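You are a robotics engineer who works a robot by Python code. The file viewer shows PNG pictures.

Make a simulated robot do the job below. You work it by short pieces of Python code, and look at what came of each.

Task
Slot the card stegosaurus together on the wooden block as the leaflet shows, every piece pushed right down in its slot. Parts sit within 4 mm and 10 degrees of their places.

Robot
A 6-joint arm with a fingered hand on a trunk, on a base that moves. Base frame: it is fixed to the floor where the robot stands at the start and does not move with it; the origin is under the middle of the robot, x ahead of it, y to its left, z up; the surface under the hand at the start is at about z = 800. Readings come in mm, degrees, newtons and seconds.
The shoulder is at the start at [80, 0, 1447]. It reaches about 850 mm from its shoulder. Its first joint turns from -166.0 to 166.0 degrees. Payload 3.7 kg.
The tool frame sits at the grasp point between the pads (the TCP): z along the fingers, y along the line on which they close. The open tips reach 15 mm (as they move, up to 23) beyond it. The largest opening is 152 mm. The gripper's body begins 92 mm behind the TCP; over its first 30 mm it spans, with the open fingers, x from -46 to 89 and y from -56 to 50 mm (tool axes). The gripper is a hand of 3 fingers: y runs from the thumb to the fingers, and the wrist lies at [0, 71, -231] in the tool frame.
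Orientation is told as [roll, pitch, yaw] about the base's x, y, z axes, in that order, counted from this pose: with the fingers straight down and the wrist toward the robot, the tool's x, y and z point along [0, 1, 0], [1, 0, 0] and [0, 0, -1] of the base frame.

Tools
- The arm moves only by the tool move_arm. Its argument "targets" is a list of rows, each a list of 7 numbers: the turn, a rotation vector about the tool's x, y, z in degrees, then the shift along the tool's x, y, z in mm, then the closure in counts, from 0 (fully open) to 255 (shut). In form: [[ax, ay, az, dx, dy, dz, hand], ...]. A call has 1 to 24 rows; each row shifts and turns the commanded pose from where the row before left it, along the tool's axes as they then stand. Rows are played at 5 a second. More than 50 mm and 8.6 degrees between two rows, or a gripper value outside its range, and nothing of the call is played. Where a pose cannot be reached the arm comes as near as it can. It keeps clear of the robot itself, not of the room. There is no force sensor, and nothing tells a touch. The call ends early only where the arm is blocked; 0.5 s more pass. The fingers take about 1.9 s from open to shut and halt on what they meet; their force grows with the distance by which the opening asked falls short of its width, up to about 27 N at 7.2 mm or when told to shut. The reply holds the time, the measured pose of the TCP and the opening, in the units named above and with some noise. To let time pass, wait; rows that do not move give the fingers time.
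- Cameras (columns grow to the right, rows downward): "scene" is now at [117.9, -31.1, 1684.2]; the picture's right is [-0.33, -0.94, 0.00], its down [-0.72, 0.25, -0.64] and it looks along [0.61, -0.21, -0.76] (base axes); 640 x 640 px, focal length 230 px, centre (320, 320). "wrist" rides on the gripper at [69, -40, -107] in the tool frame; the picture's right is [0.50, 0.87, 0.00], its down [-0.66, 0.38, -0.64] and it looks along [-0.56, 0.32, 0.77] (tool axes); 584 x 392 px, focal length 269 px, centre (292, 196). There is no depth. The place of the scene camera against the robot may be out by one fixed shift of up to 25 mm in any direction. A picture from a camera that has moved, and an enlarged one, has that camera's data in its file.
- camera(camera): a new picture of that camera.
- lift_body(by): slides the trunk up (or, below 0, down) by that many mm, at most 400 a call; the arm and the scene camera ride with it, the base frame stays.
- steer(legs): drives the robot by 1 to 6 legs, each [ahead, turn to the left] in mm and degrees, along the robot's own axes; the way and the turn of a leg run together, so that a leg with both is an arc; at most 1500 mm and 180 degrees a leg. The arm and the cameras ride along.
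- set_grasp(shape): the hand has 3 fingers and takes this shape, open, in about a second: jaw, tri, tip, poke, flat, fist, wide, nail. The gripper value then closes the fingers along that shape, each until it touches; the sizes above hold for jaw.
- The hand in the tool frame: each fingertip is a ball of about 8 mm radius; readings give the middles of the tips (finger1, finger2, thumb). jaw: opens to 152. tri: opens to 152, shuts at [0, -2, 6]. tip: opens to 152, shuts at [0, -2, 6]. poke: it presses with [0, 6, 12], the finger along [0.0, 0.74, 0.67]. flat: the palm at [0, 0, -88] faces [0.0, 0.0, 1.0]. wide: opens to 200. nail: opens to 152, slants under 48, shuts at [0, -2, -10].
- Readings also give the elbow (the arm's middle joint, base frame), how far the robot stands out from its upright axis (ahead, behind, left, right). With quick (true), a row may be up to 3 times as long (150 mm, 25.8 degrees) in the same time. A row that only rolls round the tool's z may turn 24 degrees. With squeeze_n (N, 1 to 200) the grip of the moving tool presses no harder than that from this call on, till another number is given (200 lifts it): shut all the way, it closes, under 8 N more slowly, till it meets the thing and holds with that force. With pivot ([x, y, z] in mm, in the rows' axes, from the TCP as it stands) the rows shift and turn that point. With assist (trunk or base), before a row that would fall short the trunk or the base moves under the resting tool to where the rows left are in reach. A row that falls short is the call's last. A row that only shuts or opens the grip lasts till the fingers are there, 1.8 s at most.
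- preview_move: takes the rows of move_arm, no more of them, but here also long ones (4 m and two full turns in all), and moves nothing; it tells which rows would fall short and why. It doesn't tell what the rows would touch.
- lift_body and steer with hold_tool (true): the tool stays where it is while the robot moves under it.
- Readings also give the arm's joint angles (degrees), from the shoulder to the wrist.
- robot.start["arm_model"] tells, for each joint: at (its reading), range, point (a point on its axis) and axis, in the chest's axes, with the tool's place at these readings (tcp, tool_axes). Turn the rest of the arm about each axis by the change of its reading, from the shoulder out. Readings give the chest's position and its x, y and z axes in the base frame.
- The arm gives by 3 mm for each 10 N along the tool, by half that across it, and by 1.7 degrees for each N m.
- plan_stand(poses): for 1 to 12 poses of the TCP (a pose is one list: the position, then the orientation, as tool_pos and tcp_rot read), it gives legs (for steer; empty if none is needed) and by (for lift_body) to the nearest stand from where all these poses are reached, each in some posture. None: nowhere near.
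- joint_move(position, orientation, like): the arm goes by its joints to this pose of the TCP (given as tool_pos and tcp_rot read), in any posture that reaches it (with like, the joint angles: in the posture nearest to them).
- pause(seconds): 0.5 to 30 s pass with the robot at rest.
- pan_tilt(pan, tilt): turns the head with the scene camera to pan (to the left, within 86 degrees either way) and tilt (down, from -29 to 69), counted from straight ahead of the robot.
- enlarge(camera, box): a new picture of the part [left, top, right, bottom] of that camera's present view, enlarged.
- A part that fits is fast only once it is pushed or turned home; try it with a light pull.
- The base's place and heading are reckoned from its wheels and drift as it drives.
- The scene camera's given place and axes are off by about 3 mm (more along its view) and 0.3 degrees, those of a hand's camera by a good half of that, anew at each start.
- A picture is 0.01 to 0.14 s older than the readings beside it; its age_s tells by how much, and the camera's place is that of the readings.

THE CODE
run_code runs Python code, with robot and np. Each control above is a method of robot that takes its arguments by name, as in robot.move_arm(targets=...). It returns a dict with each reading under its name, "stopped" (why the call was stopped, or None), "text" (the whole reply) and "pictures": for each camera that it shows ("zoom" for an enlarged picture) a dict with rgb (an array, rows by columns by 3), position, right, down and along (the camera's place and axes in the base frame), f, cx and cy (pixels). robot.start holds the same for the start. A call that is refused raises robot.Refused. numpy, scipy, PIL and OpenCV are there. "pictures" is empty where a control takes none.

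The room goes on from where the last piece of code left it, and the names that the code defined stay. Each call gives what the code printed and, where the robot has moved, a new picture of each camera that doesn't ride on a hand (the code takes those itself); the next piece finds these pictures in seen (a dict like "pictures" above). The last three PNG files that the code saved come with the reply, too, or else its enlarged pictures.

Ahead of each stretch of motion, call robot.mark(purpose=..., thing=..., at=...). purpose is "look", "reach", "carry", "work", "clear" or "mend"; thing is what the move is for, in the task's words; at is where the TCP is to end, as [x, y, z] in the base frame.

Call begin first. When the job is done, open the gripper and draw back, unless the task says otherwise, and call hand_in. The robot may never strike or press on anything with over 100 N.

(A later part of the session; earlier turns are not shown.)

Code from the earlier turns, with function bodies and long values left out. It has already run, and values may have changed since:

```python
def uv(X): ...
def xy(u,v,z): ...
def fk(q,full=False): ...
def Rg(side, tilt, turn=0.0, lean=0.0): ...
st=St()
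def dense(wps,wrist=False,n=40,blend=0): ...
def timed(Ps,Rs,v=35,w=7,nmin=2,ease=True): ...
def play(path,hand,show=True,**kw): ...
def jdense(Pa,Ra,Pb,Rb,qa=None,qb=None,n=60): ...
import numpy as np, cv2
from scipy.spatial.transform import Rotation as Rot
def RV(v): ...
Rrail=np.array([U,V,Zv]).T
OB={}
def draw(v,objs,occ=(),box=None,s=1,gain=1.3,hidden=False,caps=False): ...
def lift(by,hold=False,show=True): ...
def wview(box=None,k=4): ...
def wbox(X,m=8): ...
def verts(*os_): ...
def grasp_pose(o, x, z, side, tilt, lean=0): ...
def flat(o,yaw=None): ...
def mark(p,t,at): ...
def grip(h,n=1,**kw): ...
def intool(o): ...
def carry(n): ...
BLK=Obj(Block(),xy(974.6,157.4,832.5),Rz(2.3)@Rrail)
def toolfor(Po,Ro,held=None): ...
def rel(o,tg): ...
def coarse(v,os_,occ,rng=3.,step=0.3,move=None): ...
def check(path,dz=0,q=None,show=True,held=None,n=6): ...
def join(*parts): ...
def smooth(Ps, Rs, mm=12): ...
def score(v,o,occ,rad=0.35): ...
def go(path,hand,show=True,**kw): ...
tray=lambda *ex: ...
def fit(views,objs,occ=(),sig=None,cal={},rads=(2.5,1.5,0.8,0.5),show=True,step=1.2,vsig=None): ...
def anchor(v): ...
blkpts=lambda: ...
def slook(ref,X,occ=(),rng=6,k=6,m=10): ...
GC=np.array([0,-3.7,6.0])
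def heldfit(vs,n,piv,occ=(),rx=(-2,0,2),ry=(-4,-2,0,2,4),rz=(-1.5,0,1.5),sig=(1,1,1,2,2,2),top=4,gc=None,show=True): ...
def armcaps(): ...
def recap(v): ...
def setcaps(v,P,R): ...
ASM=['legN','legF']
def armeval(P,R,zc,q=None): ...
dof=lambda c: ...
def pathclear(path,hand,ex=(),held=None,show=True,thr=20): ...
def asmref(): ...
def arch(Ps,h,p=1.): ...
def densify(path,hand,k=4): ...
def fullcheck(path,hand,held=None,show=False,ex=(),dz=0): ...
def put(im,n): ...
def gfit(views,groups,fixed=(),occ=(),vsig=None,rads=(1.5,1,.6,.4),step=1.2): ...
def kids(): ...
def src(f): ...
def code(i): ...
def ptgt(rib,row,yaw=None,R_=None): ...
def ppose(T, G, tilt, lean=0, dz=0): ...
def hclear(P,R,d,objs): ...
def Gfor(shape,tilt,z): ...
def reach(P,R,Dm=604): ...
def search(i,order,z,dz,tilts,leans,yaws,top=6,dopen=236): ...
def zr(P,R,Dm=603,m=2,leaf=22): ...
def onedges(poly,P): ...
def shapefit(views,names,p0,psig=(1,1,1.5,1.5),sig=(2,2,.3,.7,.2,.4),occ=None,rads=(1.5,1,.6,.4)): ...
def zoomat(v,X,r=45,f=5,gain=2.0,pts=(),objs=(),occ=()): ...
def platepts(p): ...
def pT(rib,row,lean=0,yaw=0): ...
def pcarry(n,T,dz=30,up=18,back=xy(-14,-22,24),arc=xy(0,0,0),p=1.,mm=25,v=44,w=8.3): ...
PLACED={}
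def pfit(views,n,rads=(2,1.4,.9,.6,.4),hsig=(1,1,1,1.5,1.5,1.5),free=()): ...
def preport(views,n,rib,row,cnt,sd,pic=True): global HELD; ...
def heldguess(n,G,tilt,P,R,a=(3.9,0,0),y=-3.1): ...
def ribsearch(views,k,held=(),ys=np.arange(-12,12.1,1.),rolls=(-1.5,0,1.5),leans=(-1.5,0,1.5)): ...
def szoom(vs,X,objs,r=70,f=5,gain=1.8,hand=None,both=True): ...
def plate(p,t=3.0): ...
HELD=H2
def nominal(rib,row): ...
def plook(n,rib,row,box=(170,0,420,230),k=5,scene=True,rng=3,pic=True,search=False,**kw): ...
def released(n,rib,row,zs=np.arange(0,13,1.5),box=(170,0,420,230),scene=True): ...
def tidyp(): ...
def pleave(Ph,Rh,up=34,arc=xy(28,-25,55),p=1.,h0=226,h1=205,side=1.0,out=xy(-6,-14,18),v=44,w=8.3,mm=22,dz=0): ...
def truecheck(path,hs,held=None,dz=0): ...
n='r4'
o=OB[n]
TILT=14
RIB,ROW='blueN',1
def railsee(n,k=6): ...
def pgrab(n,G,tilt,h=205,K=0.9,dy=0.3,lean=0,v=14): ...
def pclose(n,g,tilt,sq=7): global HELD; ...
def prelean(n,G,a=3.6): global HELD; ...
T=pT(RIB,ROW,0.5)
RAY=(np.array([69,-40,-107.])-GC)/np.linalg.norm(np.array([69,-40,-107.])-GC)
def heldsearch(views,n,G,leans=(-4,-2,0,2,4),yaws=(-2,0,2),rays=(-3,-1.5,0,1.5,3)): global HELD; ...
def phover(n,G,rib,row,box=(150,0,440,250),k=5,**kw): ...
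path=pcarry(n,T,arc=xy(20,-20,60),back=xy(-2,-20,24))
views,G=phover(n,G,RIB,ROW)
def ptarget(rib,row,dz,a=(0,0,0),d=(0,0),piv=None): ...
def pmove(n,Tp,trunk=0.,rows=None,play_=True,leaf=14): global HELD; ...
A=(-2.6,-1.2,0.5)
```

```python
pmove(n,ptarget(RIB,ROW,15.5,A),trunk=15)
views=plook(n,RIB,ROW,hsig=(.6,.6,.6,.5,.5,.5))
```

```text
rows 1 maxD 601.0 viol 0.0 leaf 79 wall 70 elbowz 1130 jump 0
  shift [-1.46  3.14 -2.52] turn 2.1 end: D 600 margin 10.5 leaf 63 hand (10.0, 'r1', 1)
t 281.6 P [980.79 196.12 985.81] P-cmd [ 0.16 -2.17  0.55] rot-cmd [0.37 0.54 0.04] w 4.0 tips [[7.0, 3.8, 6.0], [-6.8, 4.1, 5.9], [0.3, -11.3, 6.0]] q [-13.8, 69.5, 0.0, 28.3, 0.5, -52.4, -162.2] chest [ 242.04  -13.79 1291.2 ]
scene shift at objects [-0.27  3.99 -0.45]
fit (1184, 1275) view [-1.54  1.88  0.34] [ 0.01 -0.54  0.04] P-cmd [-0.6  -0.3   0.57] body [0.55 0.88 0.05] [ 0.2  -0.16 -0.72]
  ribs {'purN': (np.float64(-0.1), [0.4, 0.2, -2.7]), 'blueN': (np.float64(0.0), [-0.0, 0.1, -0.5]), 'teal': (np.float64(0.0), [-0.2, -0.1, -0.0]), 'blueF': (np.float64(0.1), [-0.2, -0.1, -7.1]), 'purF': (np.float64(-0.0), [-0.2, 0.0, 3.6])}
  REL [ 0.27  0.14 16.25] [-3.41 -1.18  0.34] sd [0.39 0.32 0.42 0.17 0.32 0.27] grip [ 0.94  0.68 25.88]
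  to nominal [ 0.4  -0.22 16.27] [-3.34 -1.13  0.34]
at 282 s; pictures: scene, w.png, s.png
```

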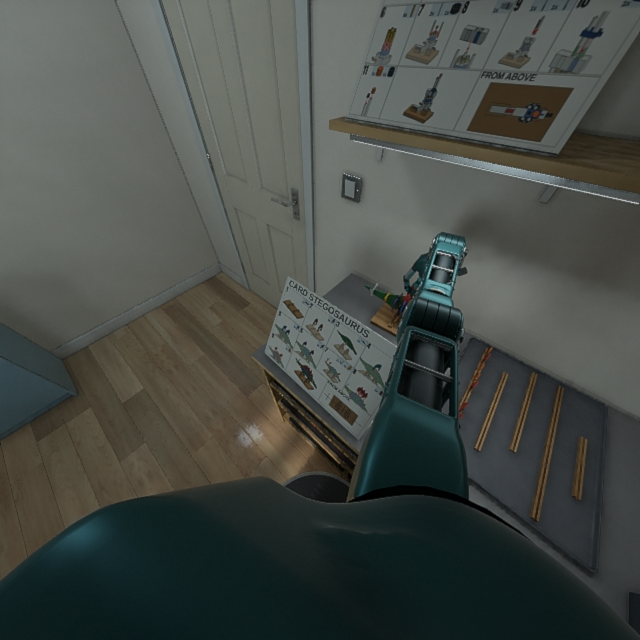

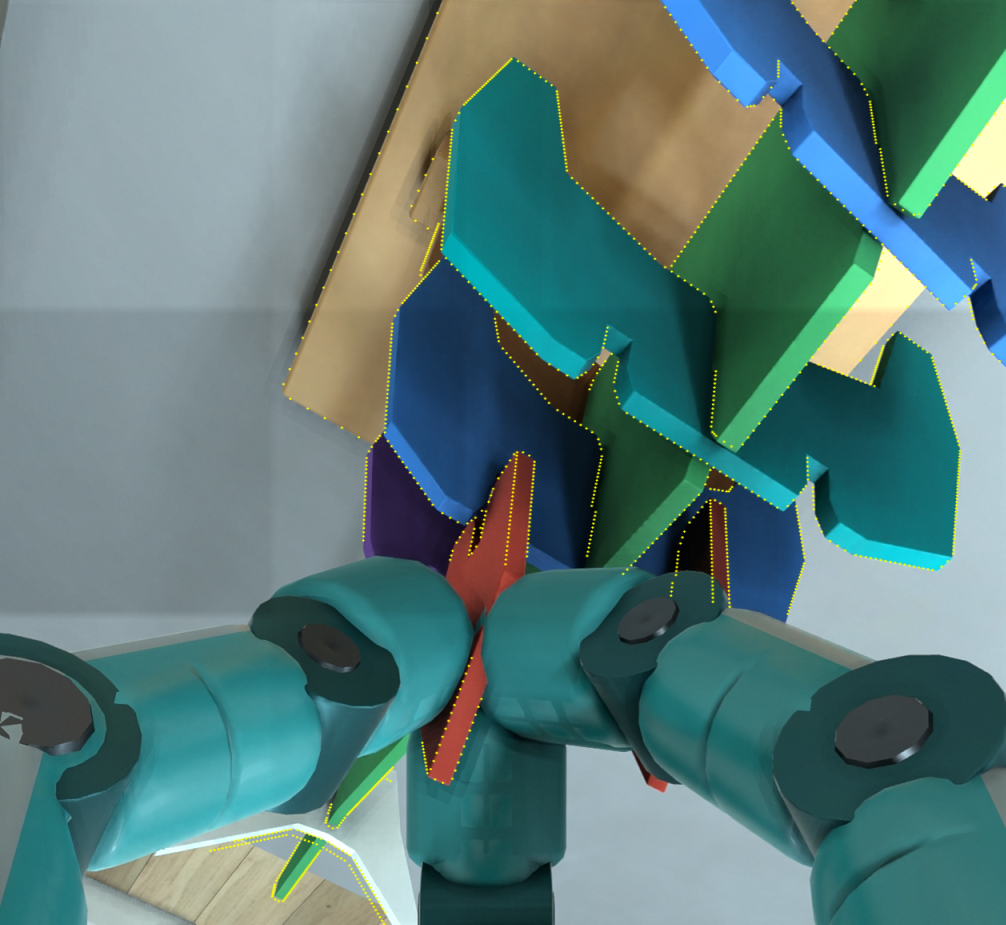

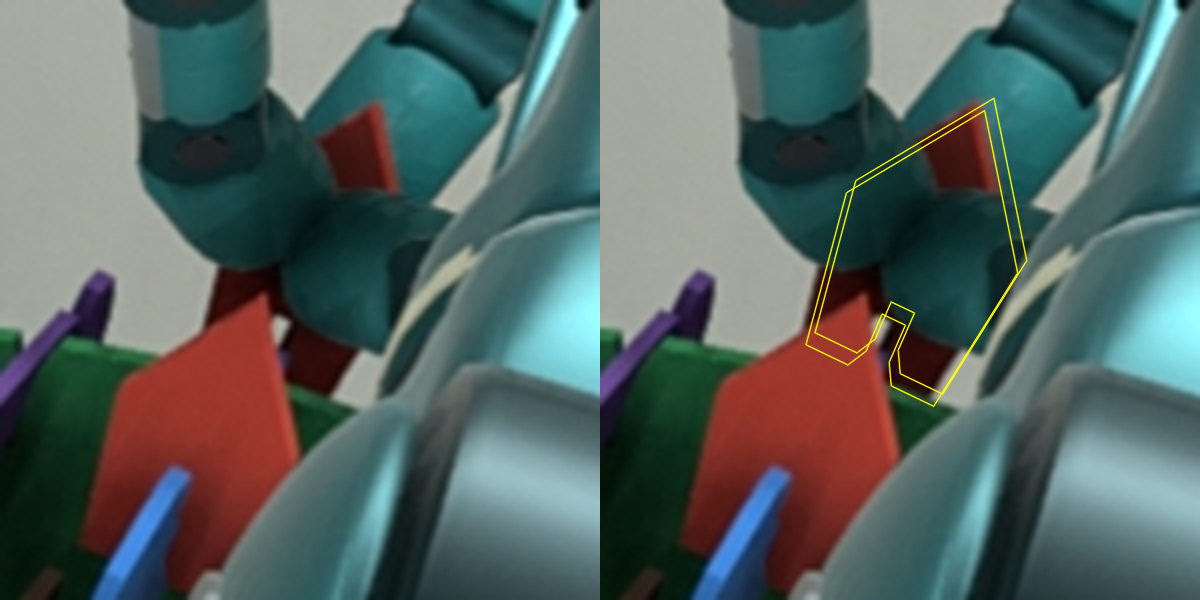

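```python
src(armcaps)
vs=views[1];put(np.hstack([szoom(vs,o.P+[0,0,0],[o,OB['r1'],OB['purN'],OB['blueN']],r=95,f=4,both=False),cv2.resize(draw(vs,[o]+list(asmref().values()),gain=1.6),(760,760))]),'s.png');print(vs['e'])
```

```text
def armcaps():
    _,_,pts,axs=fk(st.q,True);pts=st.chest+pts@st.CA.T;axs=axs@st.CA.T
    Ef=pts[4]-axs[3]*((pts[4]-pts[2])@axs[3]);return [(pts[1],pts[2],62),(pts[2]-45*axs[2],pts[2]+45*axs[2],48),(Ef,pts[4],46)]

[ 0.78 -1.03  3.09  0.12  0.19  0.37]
at 282 s; pictures: s.png
```

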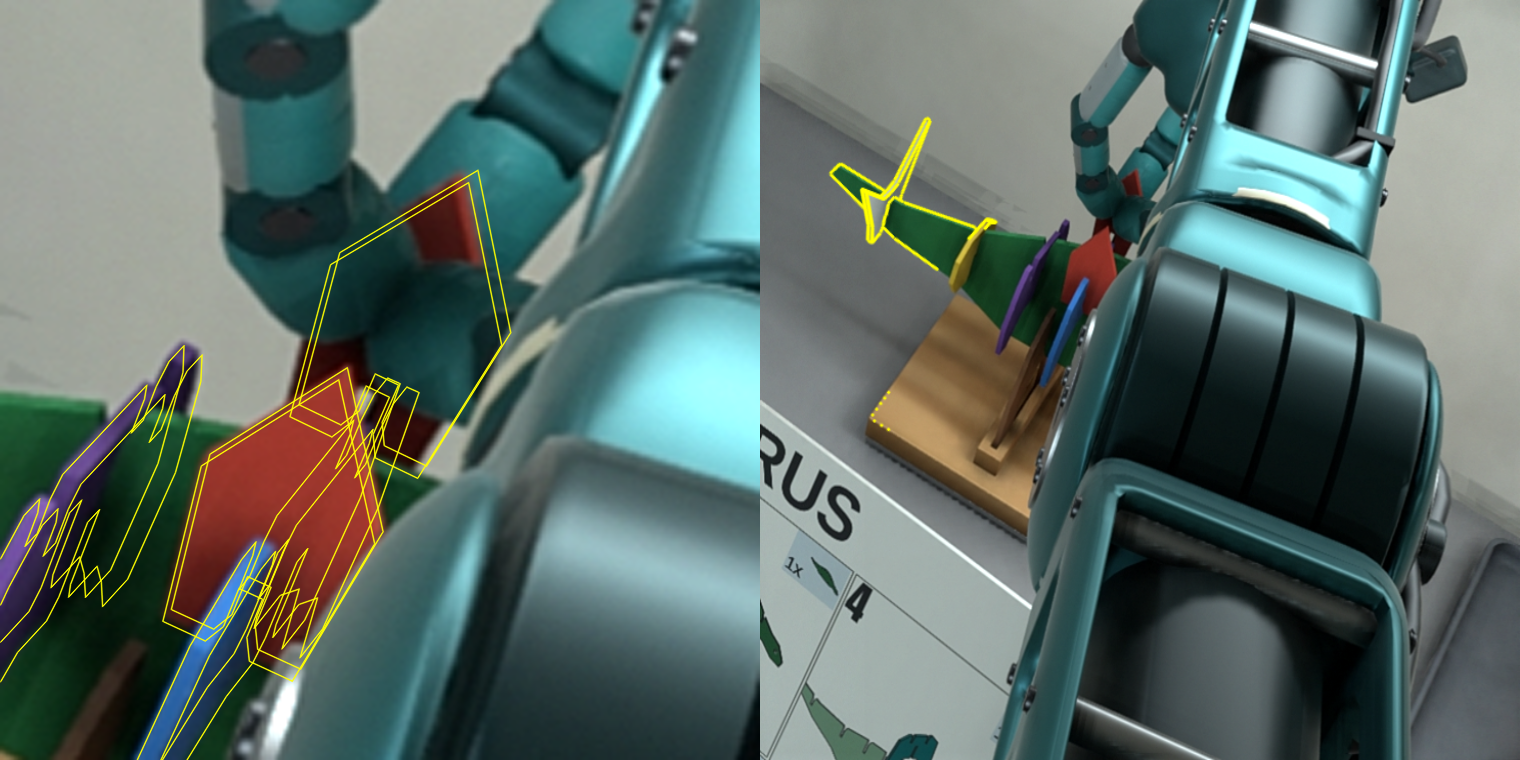

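```python
def armcaps():
    _,_,pts,axs=fk(st.q,True);pts=st.chest+pts@st.CA.T;axs=axs@st.CA.T
    Ef=pts[4]-axs[3]*((pts[4]-pts[2])@axs[3]);return [(pts[1],pts[2],ARMR[0]),(pts[2]-ARMR[3]*axs[2],pts[2]+ARMR[3]*axs[2],ARMR[1]),(Ef,pts[4],ARMR[2])]
ims=[]
for ARMR in ((45,40,38,20),(40,36,34,16)):
    vs['caps']=vs['caps'][:-3]+armcaps();ims.append(cv2.resize(draw(vs,[o]+list(asmref().values()),gain=1.6),(760,760)))
put(np.hstack(ims),'s.png')
```

```text
at 282 s; pictures: s.png
```

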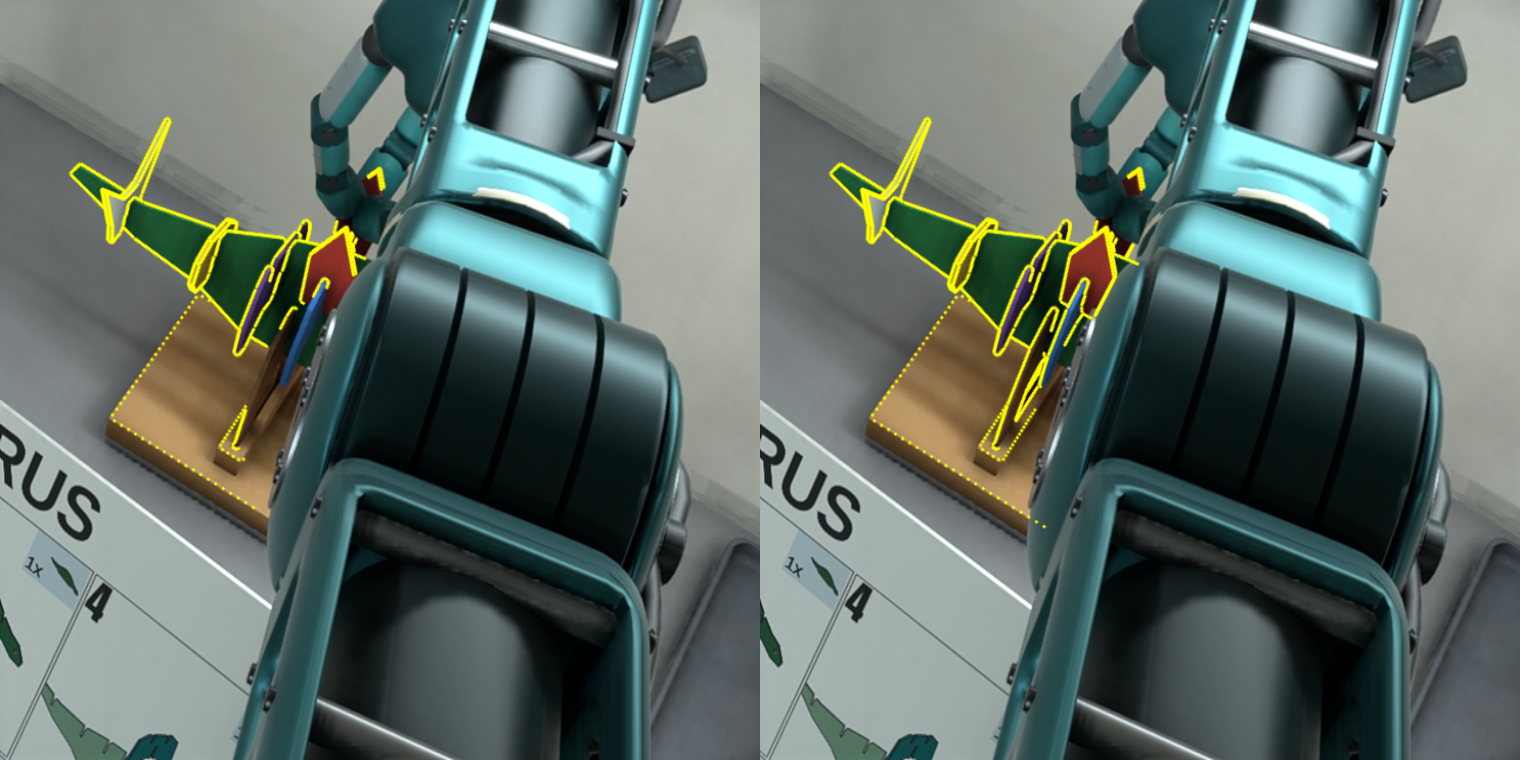

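```python
ARMR=(42,38,36,17);vs['caps']=vs['caps'][:-3]+armcaps()
def refine(views,n,G,rib,row,pic=True,**kw):
    y,sd,cnt=pfit(views,None,rads=(1,.6)) if False else (None,None,None)
    G=heldsearch(views,n,G,**kw)
    y,sd,cnt=pfit(views,n,hsig=(.7,.7,.7,.7,.7,.7),rads=(.8,.5));preport(views,n,rib,row,cnt,sd,False);print('  to nominal',*rel(OB[n],nominal(rib,row)))
    if pic:
        near=[OB[k_] for k_ in PLACED if k_ in ASM and np.linalg.norm(OB[k_].P-OB[n].P)<55]
        a=szoom(views[1],OB[n].P+[0,0,8],[OB[n]]+near,r=80,f=4,both=False);b=draw(views[0],[OB[n]]+list(asmref().values()),gain=1.5)
        put(np.hstack([a,cv2.resize(b,(int(b.shape[1]*640/b.shape[0]),640),interpolation=cv2.INTER_AREA)]),'w.png')
    return G
G=refine(views,n,G,RIB,ROW,leans=(0,),yaws=(0,))
```

```text
held scores [10.7, 10.7, 10.7, 10.4, 8.8] grip [-0.06  0.35 26.9 ] turned [ 0.92 -1.96  0.93]
fit (1744, 1875) view [-2.02  2.02  0.55] [-0.18 -0.64  0.03] P-cmd [-0.88 -0.44  0.42] body [0.07 1.03 0.01] [ 0.12  0.05 -0.73]
  ribs {'purN': (np.float64(-0.1), [0.3, 0.2, -2.2]), 'blueN': (np.float64(0.0), [0.0, 0.2, -0.5]), 'teal': (np.float64(0.0), [-0.1, -0.1, -0.0]), 'blueF': (np.float64(0.0), [-0.2, -0.1, -7.2]), 'purF': (np.float64(-0.0), [-0.2, 0.0, 3.6])}
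  REL [ 0.99  0.43 15.33] [-3.72 -0.57  0.06] sd [0.19 0.29 0.22 0.15 0.24 0.26] grip [ 0.02  0.37 26.82]
  to nominal [ 1.08 -0.03 15.32] [-3.52 -0.62  0.06]
at 282 s; pictures: w.png
```

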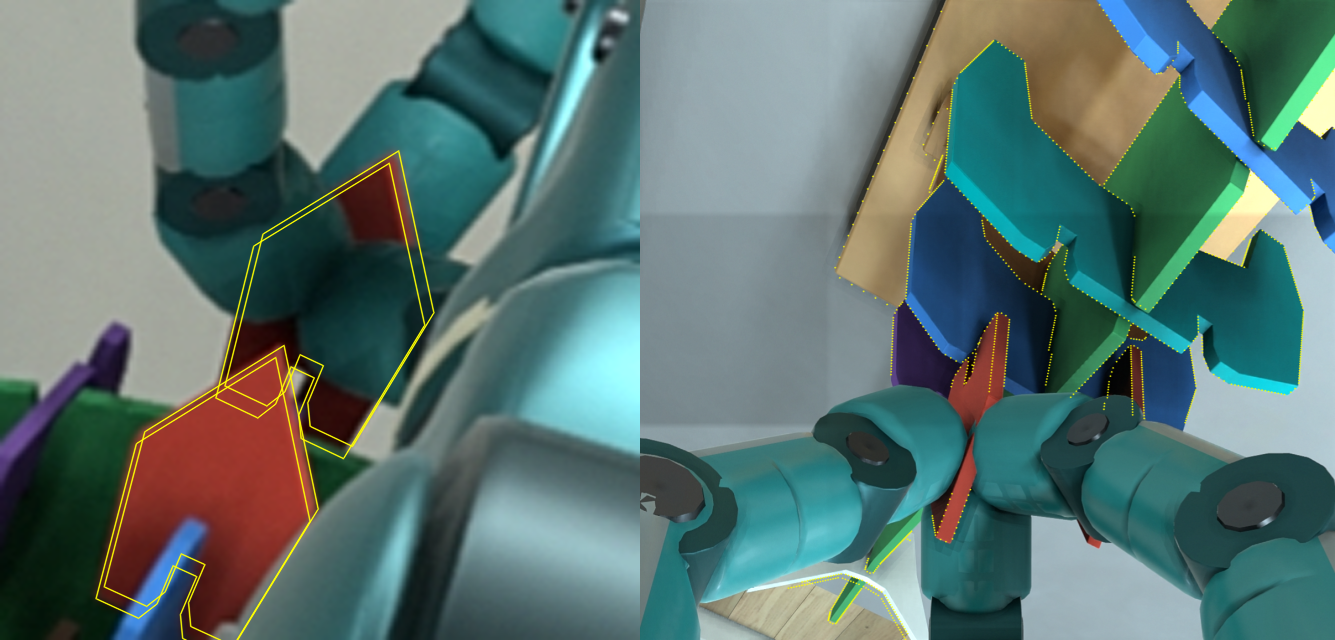

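```python
d,a=rel(o,ptgt(RIB,ROW))
mark('work','red plate',st.P-[0,0,10])
pmove(n,ptarget(RIB,ROW,4.8,a,d=(0.1,0)),trunk=d[2]-4.8)
views=plook(n,RIB,ROW,search=True,hsig=(.3,.3,.3,.4,.4,.4))
```

```text
rows 1 maxD 600.9 viol 0.0 leaf 65 wall 69 elbowz 1115 jump 0
  shift [ 0.41 -0.87 -0.  ] turn 0.0 end: D 599 margin 10.1 leaf 51 hand (1.3, 'body', 0)
t 283.2 P [982.85 194.43 975.21] P-cmd [ 1.81 -3.    0.48] rot-cmd [ 0.5   0.52 -0.01] w 4.1 tips [[7.0, 3.8, 6.0], [-6.8, 4.1, 5.9], [0.3, -11.3, 6.0]] q [-13.7, 69.4, 0.0, 28.5, 0.5, -52.5, -162.4] chest [ 242.88  -13.4  1281.  ]
scene shift at objects [-3.65  3.3   1.42]
fit (1693, 1812) view [-3.66  2.63  0.67] [-0.3  -0.51  0.02] P-cmd [-1.08 -0.85  0.36] body [-0.06  0.88 -0.02] [-0.34  0.1  -0.83]
  ribs {'purN': (np.float64(-0.1), [0.4, 0.4, -2.1]), 'blueN': (np.float64(0.0), [0.3, 0.2, -0.2]), 'teal': (np.float64(-0.1), [-0.0, -0.2, -0.0]), 'blueF': (np.float64(0.1), [-0.0, -0.2, -7.2]), 'purF': (np.float64(-0.0), [-0.2, 0.0, 3.6])}
  REL [-0.13  0.01  4.63] [-3.22 -0.26  0.33] sd [0.19 0.21 0.18 0.15 0.26 0.3 ] grip [-0.07  0.34 26.85]
  to nominal [-0.02 -0.38  4.61] [-3.03 -0.59  0.32]
at 283 s; pictures: scene, w.png, s.png
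```

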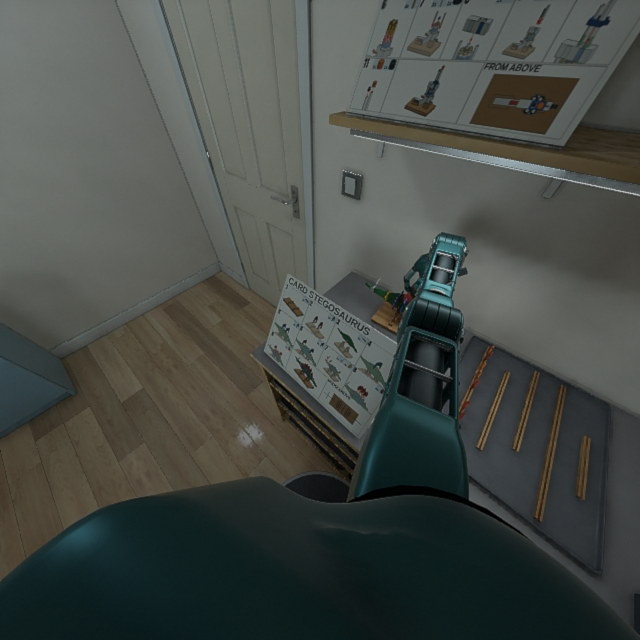

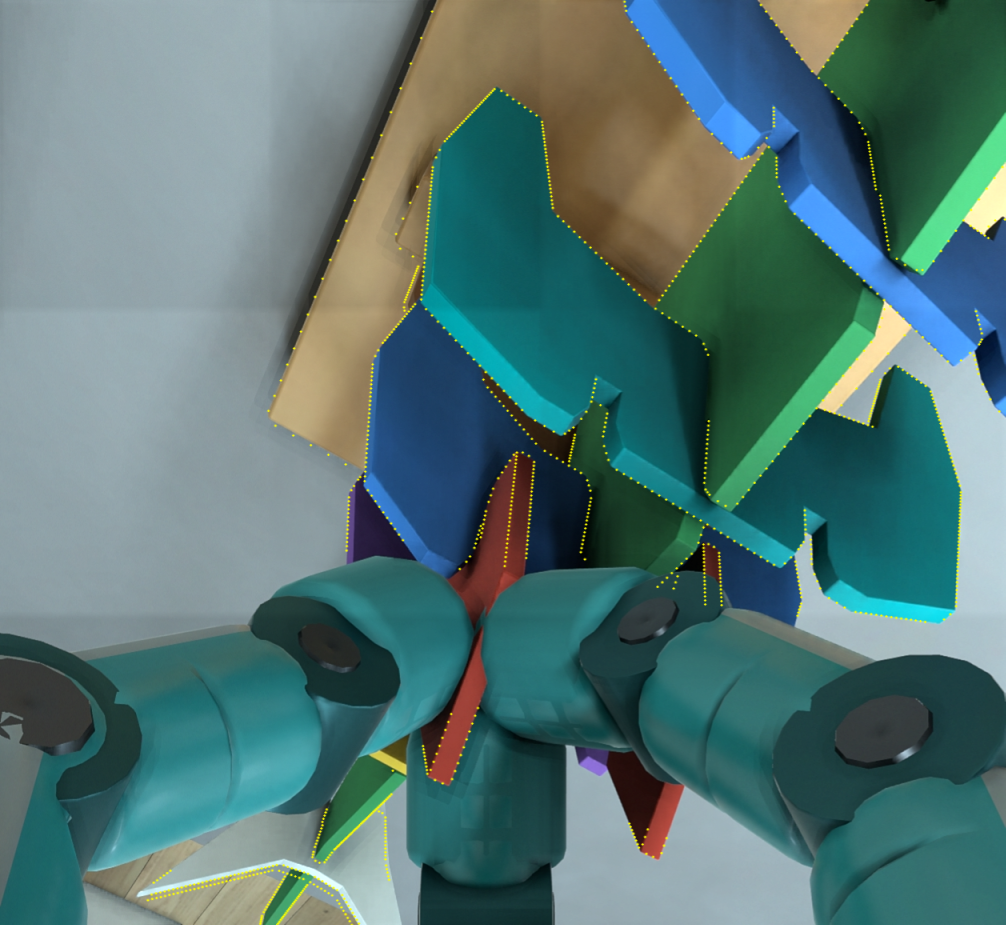

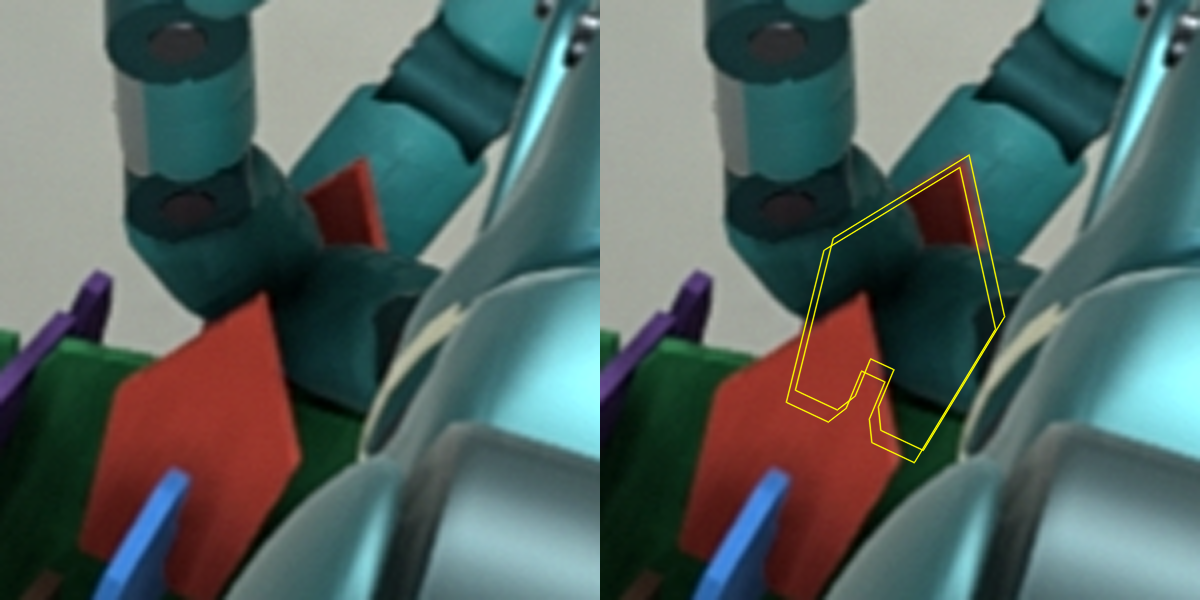

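```python
mark('clear','red plate',st.Pc+[0,0,45]);r=grip(235)
views=released(n,RIB,ROW)
```

```text
t 284.5 P [982.92 194.44 974.91] P-cmd [ 1.88 -2.98  0.19] rot-cmd [ 0.5   0.54 -0.01] w 12.5 tips [[11.7, 6.3, 5.7], [-11.1, 6.7, 5.8], [-0.1, -14.3, 5.9]] q [-13.7, 69.4, 0.0, 28.5, 0.5, -52.5, -162.4] chest [ 242.98  -13.38 1281.  ]
scene shift at objects [-2.26  3.67  0.12]
fit (1614, 1709) view [-4.    2.02  0.31] [-0.03 -0.56  0.05] P-cmd [-1.31 -1.04  0.1 ] body [-0.05  0.97 -0.05] [-0.41  0.1  -0.69]
  ribs {'purN': (np.float64(-0.0), [0.4, 0.2, -2.0]), 'blueN': (np.float64(0.1), [0.3, 0.1, 0.1]), 'teal': (np.float64(-0.1), [0.2, -0.1, -0.2]), 'blueF': (np.float64(0.1), [0.2, -0.3, -7.3]), 'purF': (np.float64(-0.0), [-0.2, 0.0, 3.6])}
scores [9.2, 9.2, 9.1, 9.1] r4 REL [-0.16 -0.07  0.27] [-3.08 -0.17  2.  ] to nominal [ 0.13 -0.37  0.35] [-2.96 -0.48  1.99]
at 285 s; pictures: scene, w.png, s.png
```

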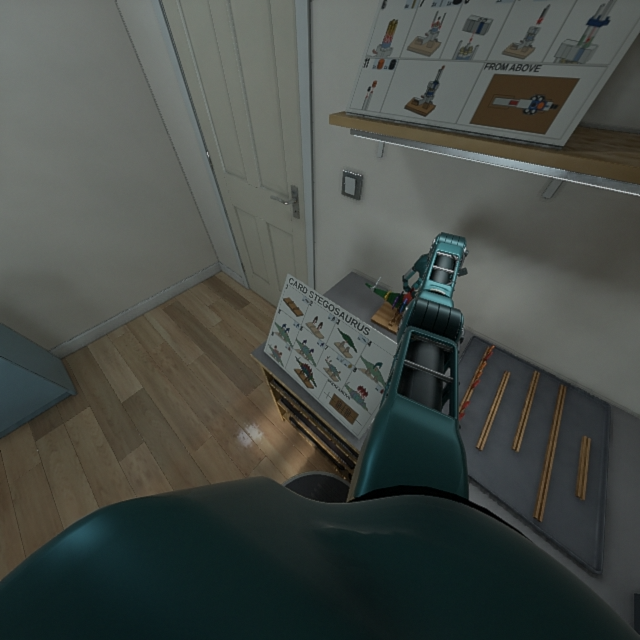

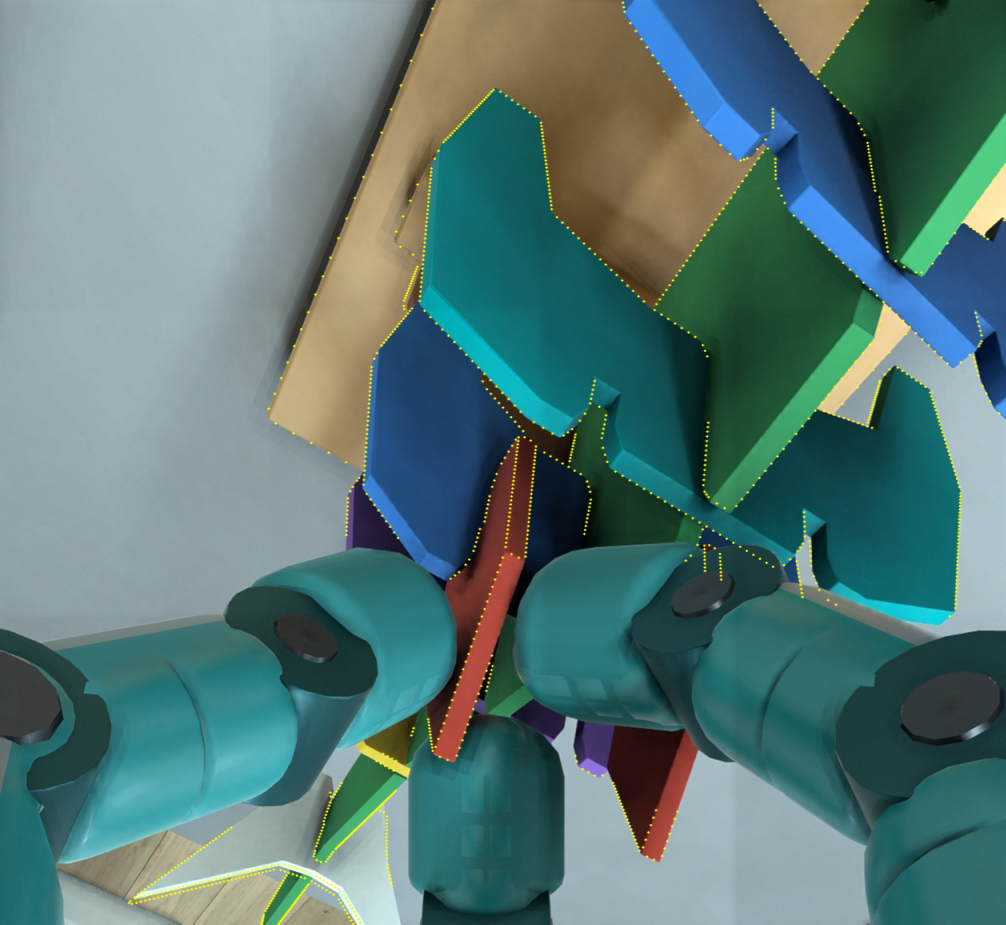

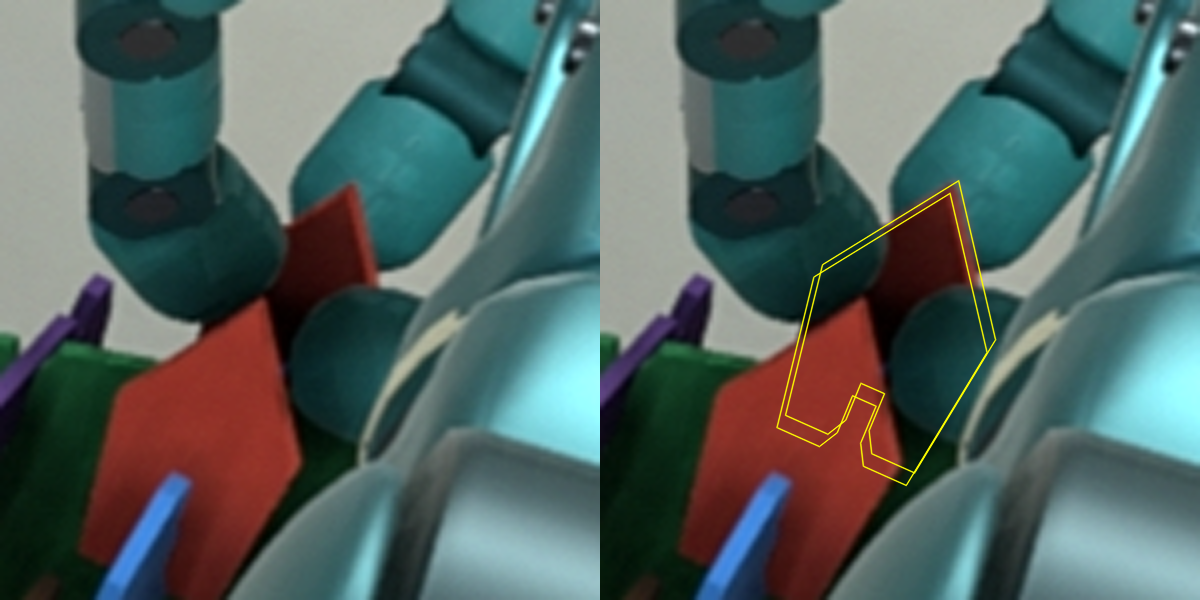

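```python
def pback(Ph,Rh,dz=0,arc=xy(28,-25,45),p=1.,out=xy(-4,-18,8),v=44,w=8.3,mm=22):
    P0=st.Pc+[0,0,dz];P2=P0+out;Pe=Ph+[0,0,22];Pj,Rj=jdense(P2,st.Rc,Pe,Rh)
    Ps,Rs=smooth(*join(dense([(P0,st.Rc),(P2,st.Rc)]),(arch(Pj,arc,p),Rj),dense([(Pe,Rh),(Ph,Rh)])),mm=mm);return timed(Ps,Rs,v=v,w=w)
def checkback(path,h,dz):
    rep,_=check(path,show=False,dz=dz);s=st.Pc.copy();st.Pc=st.Pc+[0,0,dz]
    try: p,hh=densify(path,h);b,_=pathclear(p,hh)
    finally: st.Pc=s
    print('  rise',[hclear(st.P+[0,0,z],st.R,dof(st.hand),{k:OB[k] for k in ASM})[:2] for z in np.arange(0,dz,6)]);return rep,b
tidyp()
n='r2';o=OB[n];TILT=14;RIB,ROW='teal',-1;G=(-2.6,30.5)
Pg,Rg_=grasp_pose(flat(o),*G,1,TILT);Ph=Pg+xy(0,2,35);DZ=42
path=pback(Ph,Rg_,DZ);rep,b=checkback(path,205,DZ);print(np.round(rep[:,5]),[uv(p[0]).round().tolist() for p in path])
print([(l,zr(*ppose(ptgt(RIB,ROW),G,TILT,l,dz))) for l in (0,2,4) for dz in (3,30)])
```

```text
rows 14 maxD 593.6 viol 0.0 leaf 47 wall 72 elbowz 927 jump 7
  hand {'r2': (17.8, 55, 60)} | piece 
  rise [(-2.2, 'body'), (0.7, 'r4'), (1.0, 'r4'), (2.4, 'r4'), (5.9, 'r4'), (10.6, 'r4'), (15.8, 'r4')]
[79. 69. 61. 54. 49. 48. 47. 49. 52. 55. 60. 64. 65. 62.] [[978.0, 184.0, 1022.0], [977.0, 154.0, 1021.0], [973.0, 111.0, 1015.0], [965.0, 73.0, 1010.0], [953.0, 39.0, 1002.0], [937.0, 9.0, 994.0], [917.0, -17.0, 983.0], [894.0, -39.0, 971.0], [867.0, -57.0, 958.0], [839.0, -73.0, 944.0], [808.0, -86.0, 930.0], [776.0, -98.0, 916.0], [755.0, -104.0, 900.0], [754.0, -104.0, 886.0]]
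[(0, (1290, 1400, 6, 113)), (0, (1280, 1430, 7, 143)), (2, (1305, 1420, 6, 115)), (2, (1295, 1450, 7, 145)), (4, (1315, 1440, 6, 120)), (4, (1305, 1465, 7, 144))]
at 285 s; pictures: none, as the robot has not moved
```

```python
mark('clear','red plate',st.Pc+[0,0,DZ]);lift(DZ,show=False)
mark('reach','red plate',Pg)
r=go(path,205)
g=railsee(n)
g=pgrab(n,G,TILT)
```

```text
t 288.9 P [ 753.14 -106.66  885.09] P-cmd [-1.21 -2.36 -0.43] rot-cmd [0.36 0.54 0.2 ] w 28.6 tips [[20.0, 11.3, 7.6], [-20.2, 12.1, 6.3], [-0.7, -23.3, 5.6]] q [5.3, 17.4, 0.0, 103.6, -39.4, -101.1, -104.2] chest [ 243.54  -14.08 1320.9 ]
r2 [ 757.59 -108.51  813.04] rot [-0.07  0.06 -0.14] sd [0.46 0.19 0.64 0.1  0.17 0.2 ] [(0, 145, 154)]
grip point [-3.11 -1.9  66.19] P-cmd [-1.21 -2.36 -0.43]
  rows 5 maxD 450.1 viol 0.0 leaf 55 wall 292 elbowz 918 jump 2
  hand {'r2': (8.9, 4, 0), 'r3': (13.8, 4, 30)} | piece 
r2 [ 758.19 -109.45  812.81] rot [-0.08  0.09 -0.18] sd [0.5  0.19 0.51 0.1  0.19 0.2 ] [(0, 134, 138)]
grip point [-1.78  1.59 30.05] P-cmd [ 0.43 -1.77 -1.02]
at 290 s; pictures: scene, w.png
```

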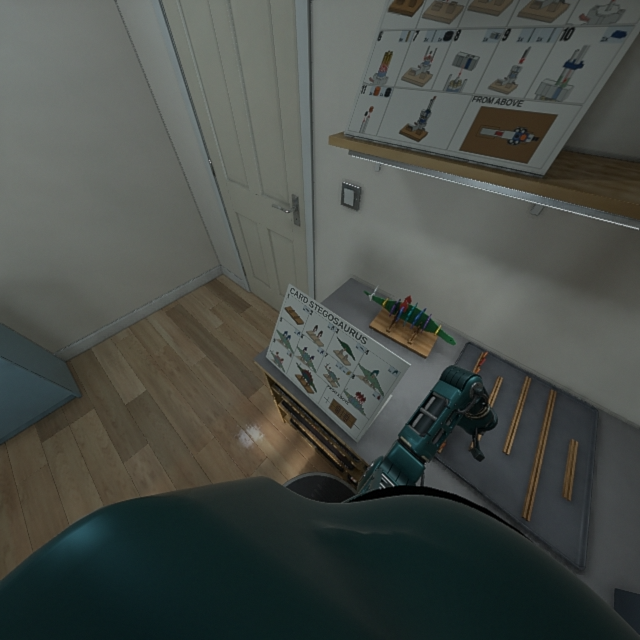

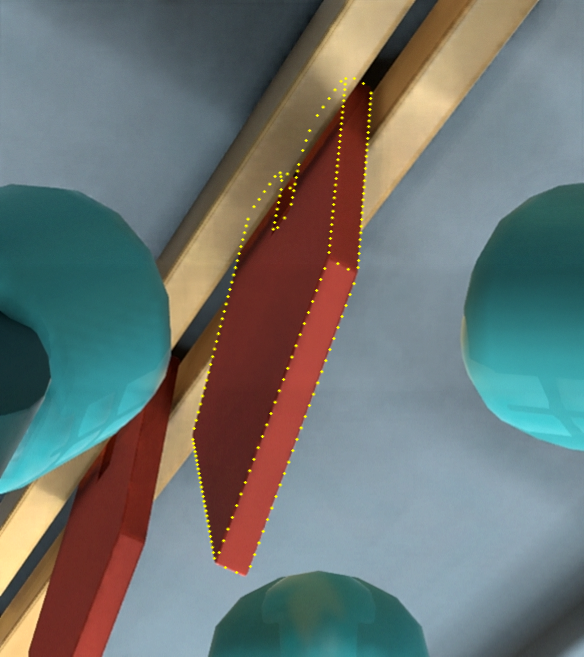

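```python
def pclose(n,g,G,ywant=0.,sq=7,tol=0.7):
    global HELD
    o=OB[n];dlt=np.array([G[0],ywant,G[1]])-g;dlt=np.where(np.abs(dlt)>tol*np.array([1,.7,1.5]),dlt,0);g=g+dlt
    if np.any(dlt): P=st.Pc+o.R@dlt;print('trim',dlt);play([(P,st.Rc)]*2,[st.hand+4,255],squeeze_n=sq)
    else: grip(255,squeeze_n=sq)
    v=wview(wbox(verts(o),14),6);st.P,st.R=v['TP'].copy(),v['TR'].copy();o.P=st.P+st.R@[0,-3.4,6]-o.R@[g[0],0,g[-1]]
    heldfit([v],n,(g[0],g[-1]),occ=tray(n),rx=(-2,0,2),ry=(0,),rz=(-2,0,2),sig=(.5,.7,.5,1.5,.4,2),top=3,gc=(0,-3.4,6))
    put(draw(v,[o],[],gain=1.6),'w.png');g=o.R.T@(st.P+st.R@GC-o.P);print('grip point',g,np.degrees(Rot.from_matrix(Rrail.T@o.R).as_rotvec()))
    o.P=o.P+st.R@RAY*2.3;HELD=intool(o);g=o.R.T@(st.P+st.R@GC-o.P);return (g[0],g[2])
G=pclose(n,g,G,ywant=0.2);print(G)
prelean(n,G,1.2)
T=pT(RIB,ROW,0)
path=pcarry(n,T,arc=xy(28,-25,62),back=xy(-8,-18,22));rep,b,bh=fullcheck(path,255,held=n);print(np.round(rep[:,5]),np.round(rep[-1]))
```

```text
trim [-0.82 -1.39  0.  ]
t 291.8 P [ 754.38 -106.05  848.99] P-cmd [ 0.58 -2.27 -0.76] rot-cmd [0.47 0.66 0.28] w 3.0 tips [[6.8, 4.6, 5.6], [-8.1, 3.8, 5.5], [1.0, -11.3, 7.4]] q [5.1, 15.5, 0.0, 98.1, -38.8, -95.5, -99.5] chest [ 241.77  -13.95 1322.3 ]
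scores [4.69, 4.67, 4.66] grip in tool [-0.91 -2.93  5.47] turned [-0.23  0.2   0.76]
grip point [-3.36 -0.75 29.31] [-0.31  0.29  0.58]
(np.float64(-1.7877246839429706), np.float64(27.75010563031257))
  rows 15 maxD 577.1 viol 0.0 leaf 44 wall 87 elbowz 922 jump 7
  hand {} | piece {'r1': (6.4, 59), 'teal': (7.2, 59), 'body': (13.5, 59), 'r3': (16.5, 5), 'blueF': (18.2, 58)}
[58. 62. 62. 60. 59. 57. 55. 53. 51. 48. 46. 44. 44. 47. 49.] [ 951.  164. 1005.  577.    0.   49.   95. 1093.  -11.   59.   50.    4.  -66. -165.]
at 292 s; pictures: scene, w.png
```

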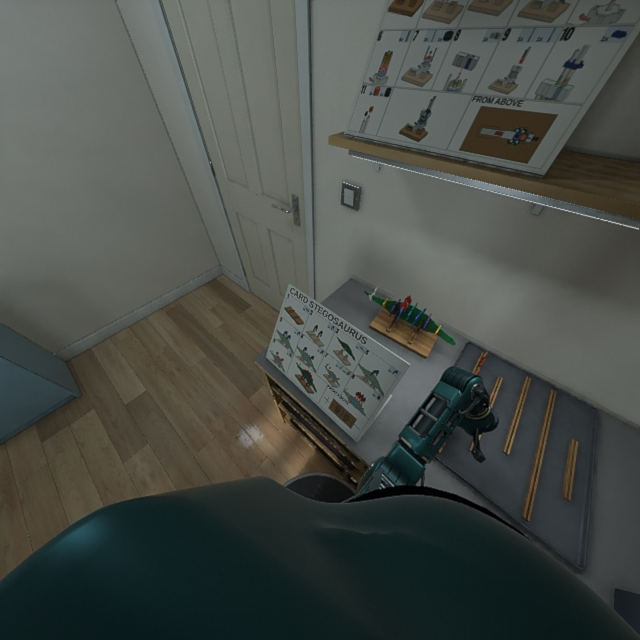

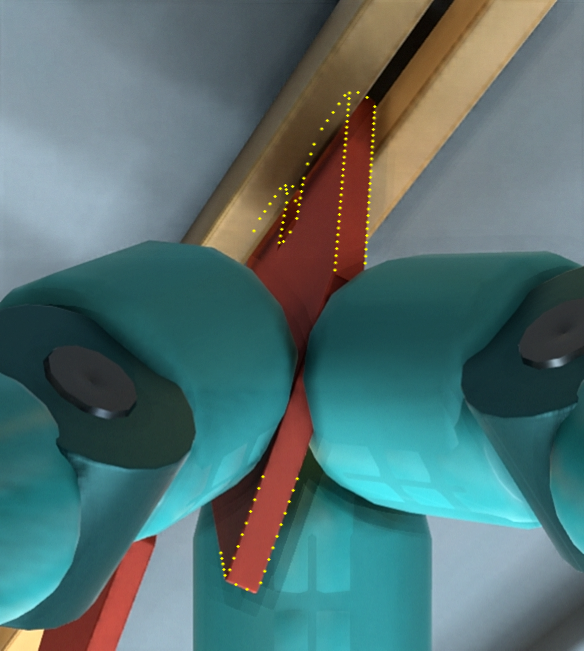

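```python
def phover(n,G,rib,row,box=(150,0,440,250),k=5,**kw):
    carry(n);v=wview(list(box),k);st.P,st.R=v['TP'].copy(),v['TR'].copy();carry(n);held=[OB[n]];b=OB['body']
    allo=list(asmref().values());P0=[x.P.copy() for x in allo];d=coarse(v,allo,allo+held,4,0.4)
    for x,p in zip(allo,P0): x.P=p
    v['e']=np.r_[-d,0,0,0];anchor(v);carry(n);setcaps(v,*recap(v))
    views=[v,slook({'blk':BLK,'body':b},blkpts()+list(verts(b)+[0,0,60])+list(verts(b)),allo+held,rng=7)]
    for it in range(2):
        for w_ in views: setcaps(w_,*recap(v))
        gfit(views,[(kids(),b.P.copy(),b.R.copy(),[.5,.5,.1,.5,.12,.3])],fixed=[BLK,OB['legN'],OB['legF']],occ=held,vsig=[[2,2,2,.5,.5,.5],[4,4,3,.3,.3,.5]],rads=(1.8,1.2,.7,.4) if it==0 else (.7,.4));anchor(v);carry(n)
    return views,refine(views,n,G,rib,row,**kw)
mark('carry','red plate',toolfor(*T)[0]+[0,0,3])
r=go(path,255)
views,G=phover(n,G,RIB,ROW)
```

```text
t 295.3 P [ 950.38  162.41 1005.06] P-cmd [-0.17 -1.55 -0.31] rot-cmd [0.34 0.72 0.21] w 4.1 tips [[6.8, 4.6, 5.6], [-7.7, 4.6, 5.1], [0.1, -10.7, 5.9]] q [-10.3, 59.5, 0.0, 49.3, 5.0, -66.8, -165.9] chest [ 241.58  -13.99 1322.4 ]
scene shift at objects [-2.95  3.33  1.04]
held scores [11.4, 11.4, 11.4, 11.4, 11.4, 11.4] grip [-1.9  -0.24 27.5 ] turned [ 1.59 -0.56  1.71]
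fit (2327, 2442) view [-1.89 -0.51  0.35] [ 0.11 -0.29 -0.17] P-cmd [-1.36 -1.76  0.01] body [-0.16  0.7   0.2 ] [-0.22  0.03 -0.74]
  ribs {'purN': (np.float64(-0.0), [0.3, 0.0, -2.2]), 'blueN': (np.float64(0.0), [0.3, 0.3, -0.1]), 'teal': (np.float64(0.1), [0.3, -0.0, -0.2]), 'blueF': (np.float64(0.2), [0.3, 0.0, -7.2]), 'purF': (np.float64(-0.0), [0.4, 0.1, 3.7])}
  REL [-0.76  2.88 29.7 ] [ 1.36 -0.41  1.39] sd [0.14 0.22 0.19 0.13 0.22 0.23] grip [-2.23 -0.34 27.79]
  to nominal [-0.53  3.13 29.83] [ 1.31 -0.71  1.39]
at 295 s; pictures: scene, w.png
```

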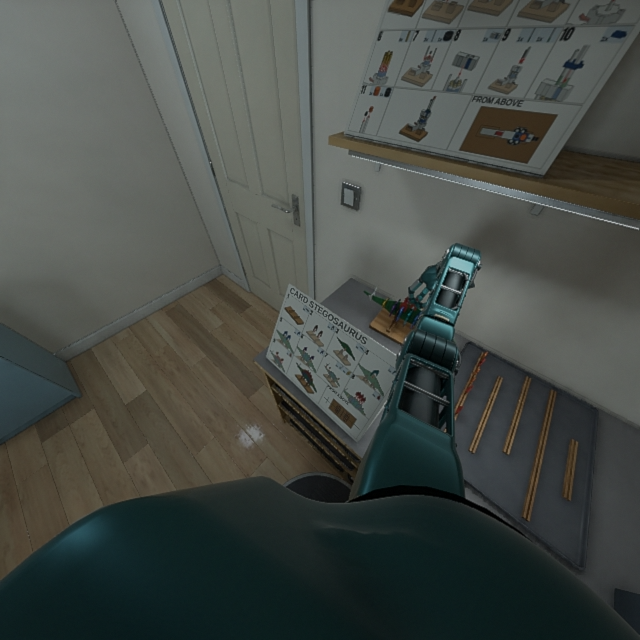

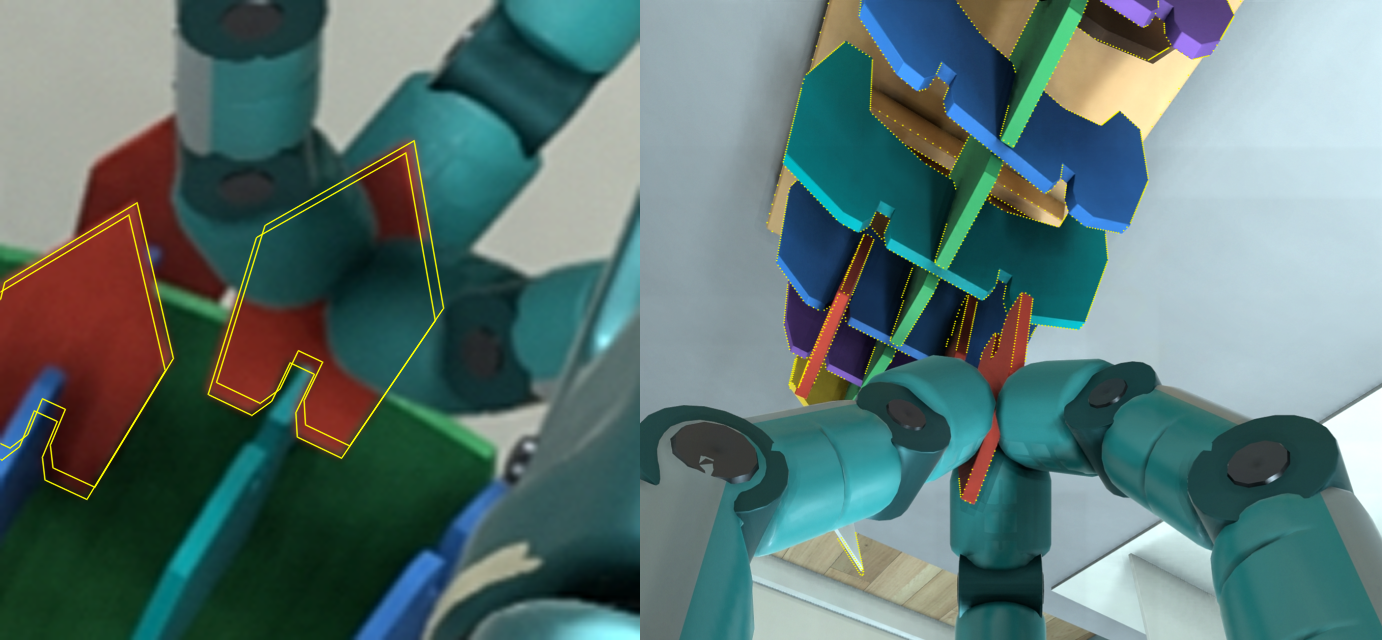

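```python
def plook2(n,G,rib,row,search=False,**kw):
    views=plook(n,rib,row,pic=False,search=search,hsig=(.4,.4,.4,.4,.4,.4),**kw)
    near=[OB[k_] for k_ in PLACED if k_ in ASM and np.linalg.norm(OB[k_].P-OB[n].P)<50]
    a=szoom(views[1],OB[n].P+[0,0,8],[OB[n]]+near,r=80,f=4,both=False);b=draw(views[0],[OB[n]]+list(asmref().values()),gain=1.5)
    put(np.hstack([a,cv2.resize(b,(int(b.shape[1]*640/b.shape[0]),640),interpolation=cv2.INTER_AREA)]),'w.png');return views
pmove(n,ptarget(RIB,ROW,15.,(0.6,-0.3,0.3)))
views=plook2(n,G,RIB,ROW)
```

```text
rows 4 maxD 579.1 viol 0.0 leaf 47 wall 96 elbowz 1087 jump 1
  shift [  2.39   1.06 -14.72] turn 1.3 end: D 579 margin 7.7 leaf 46 hand (13.1, 'r1', 30)
t 296.6 P [953.81 162.34 991.07] P-cmd [ 0.87 -2.69  0.42] rot-cmd [0.46 0.73 0.3 ] w 4.0 tips [[6.8, 4.6, 5.6], [-7.7, 4.6, 5.1], [0.1, -10.7, 5.9]] q [-10.5, 58.7, 0.0, 47.7, 4.1, -63.6, -165.0] chest [ 241.65  -13.87 1322.4 ]
scene shift at objects [-2.83  3.2   1.5 ]
fit (2196, 2296) view [-2.39 -0.23  0.03] [ 0.11 -0.48 -0.3 ] P-cmd [-0.32 -2.54  0.3 ] body [-0.21  0.3   0.29] [-0.42 -0.1  -0.87]
  ribs {'purN': (np.float64(-0.1), [0.2, -0.0, -2.2]), 'blueN': (np.float64(0.0), [0.2, 0.4, -0.2]), 'teal': (np.float64(0.3), [0.3, -0.0, -0.3]), 'blueF': (np.float64(0.4), [0.3, 0.0, -7.3]), 'purF': (np.float64(-0.1), [0.3, 0.1, 3.5])}
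  REL [-0.14 -0.85 15.1 ] [ 0.65 -0.58  0.57] sd [0.12 0.16 0.17 0.12 0.21 0.25] grip [-2.41 -0.35 27.84]
  to nominal [ 0.03 -0.67 15.37] [ 0.63 -0.84  0.58]
at 297 s; pictures: scene, w.png
```

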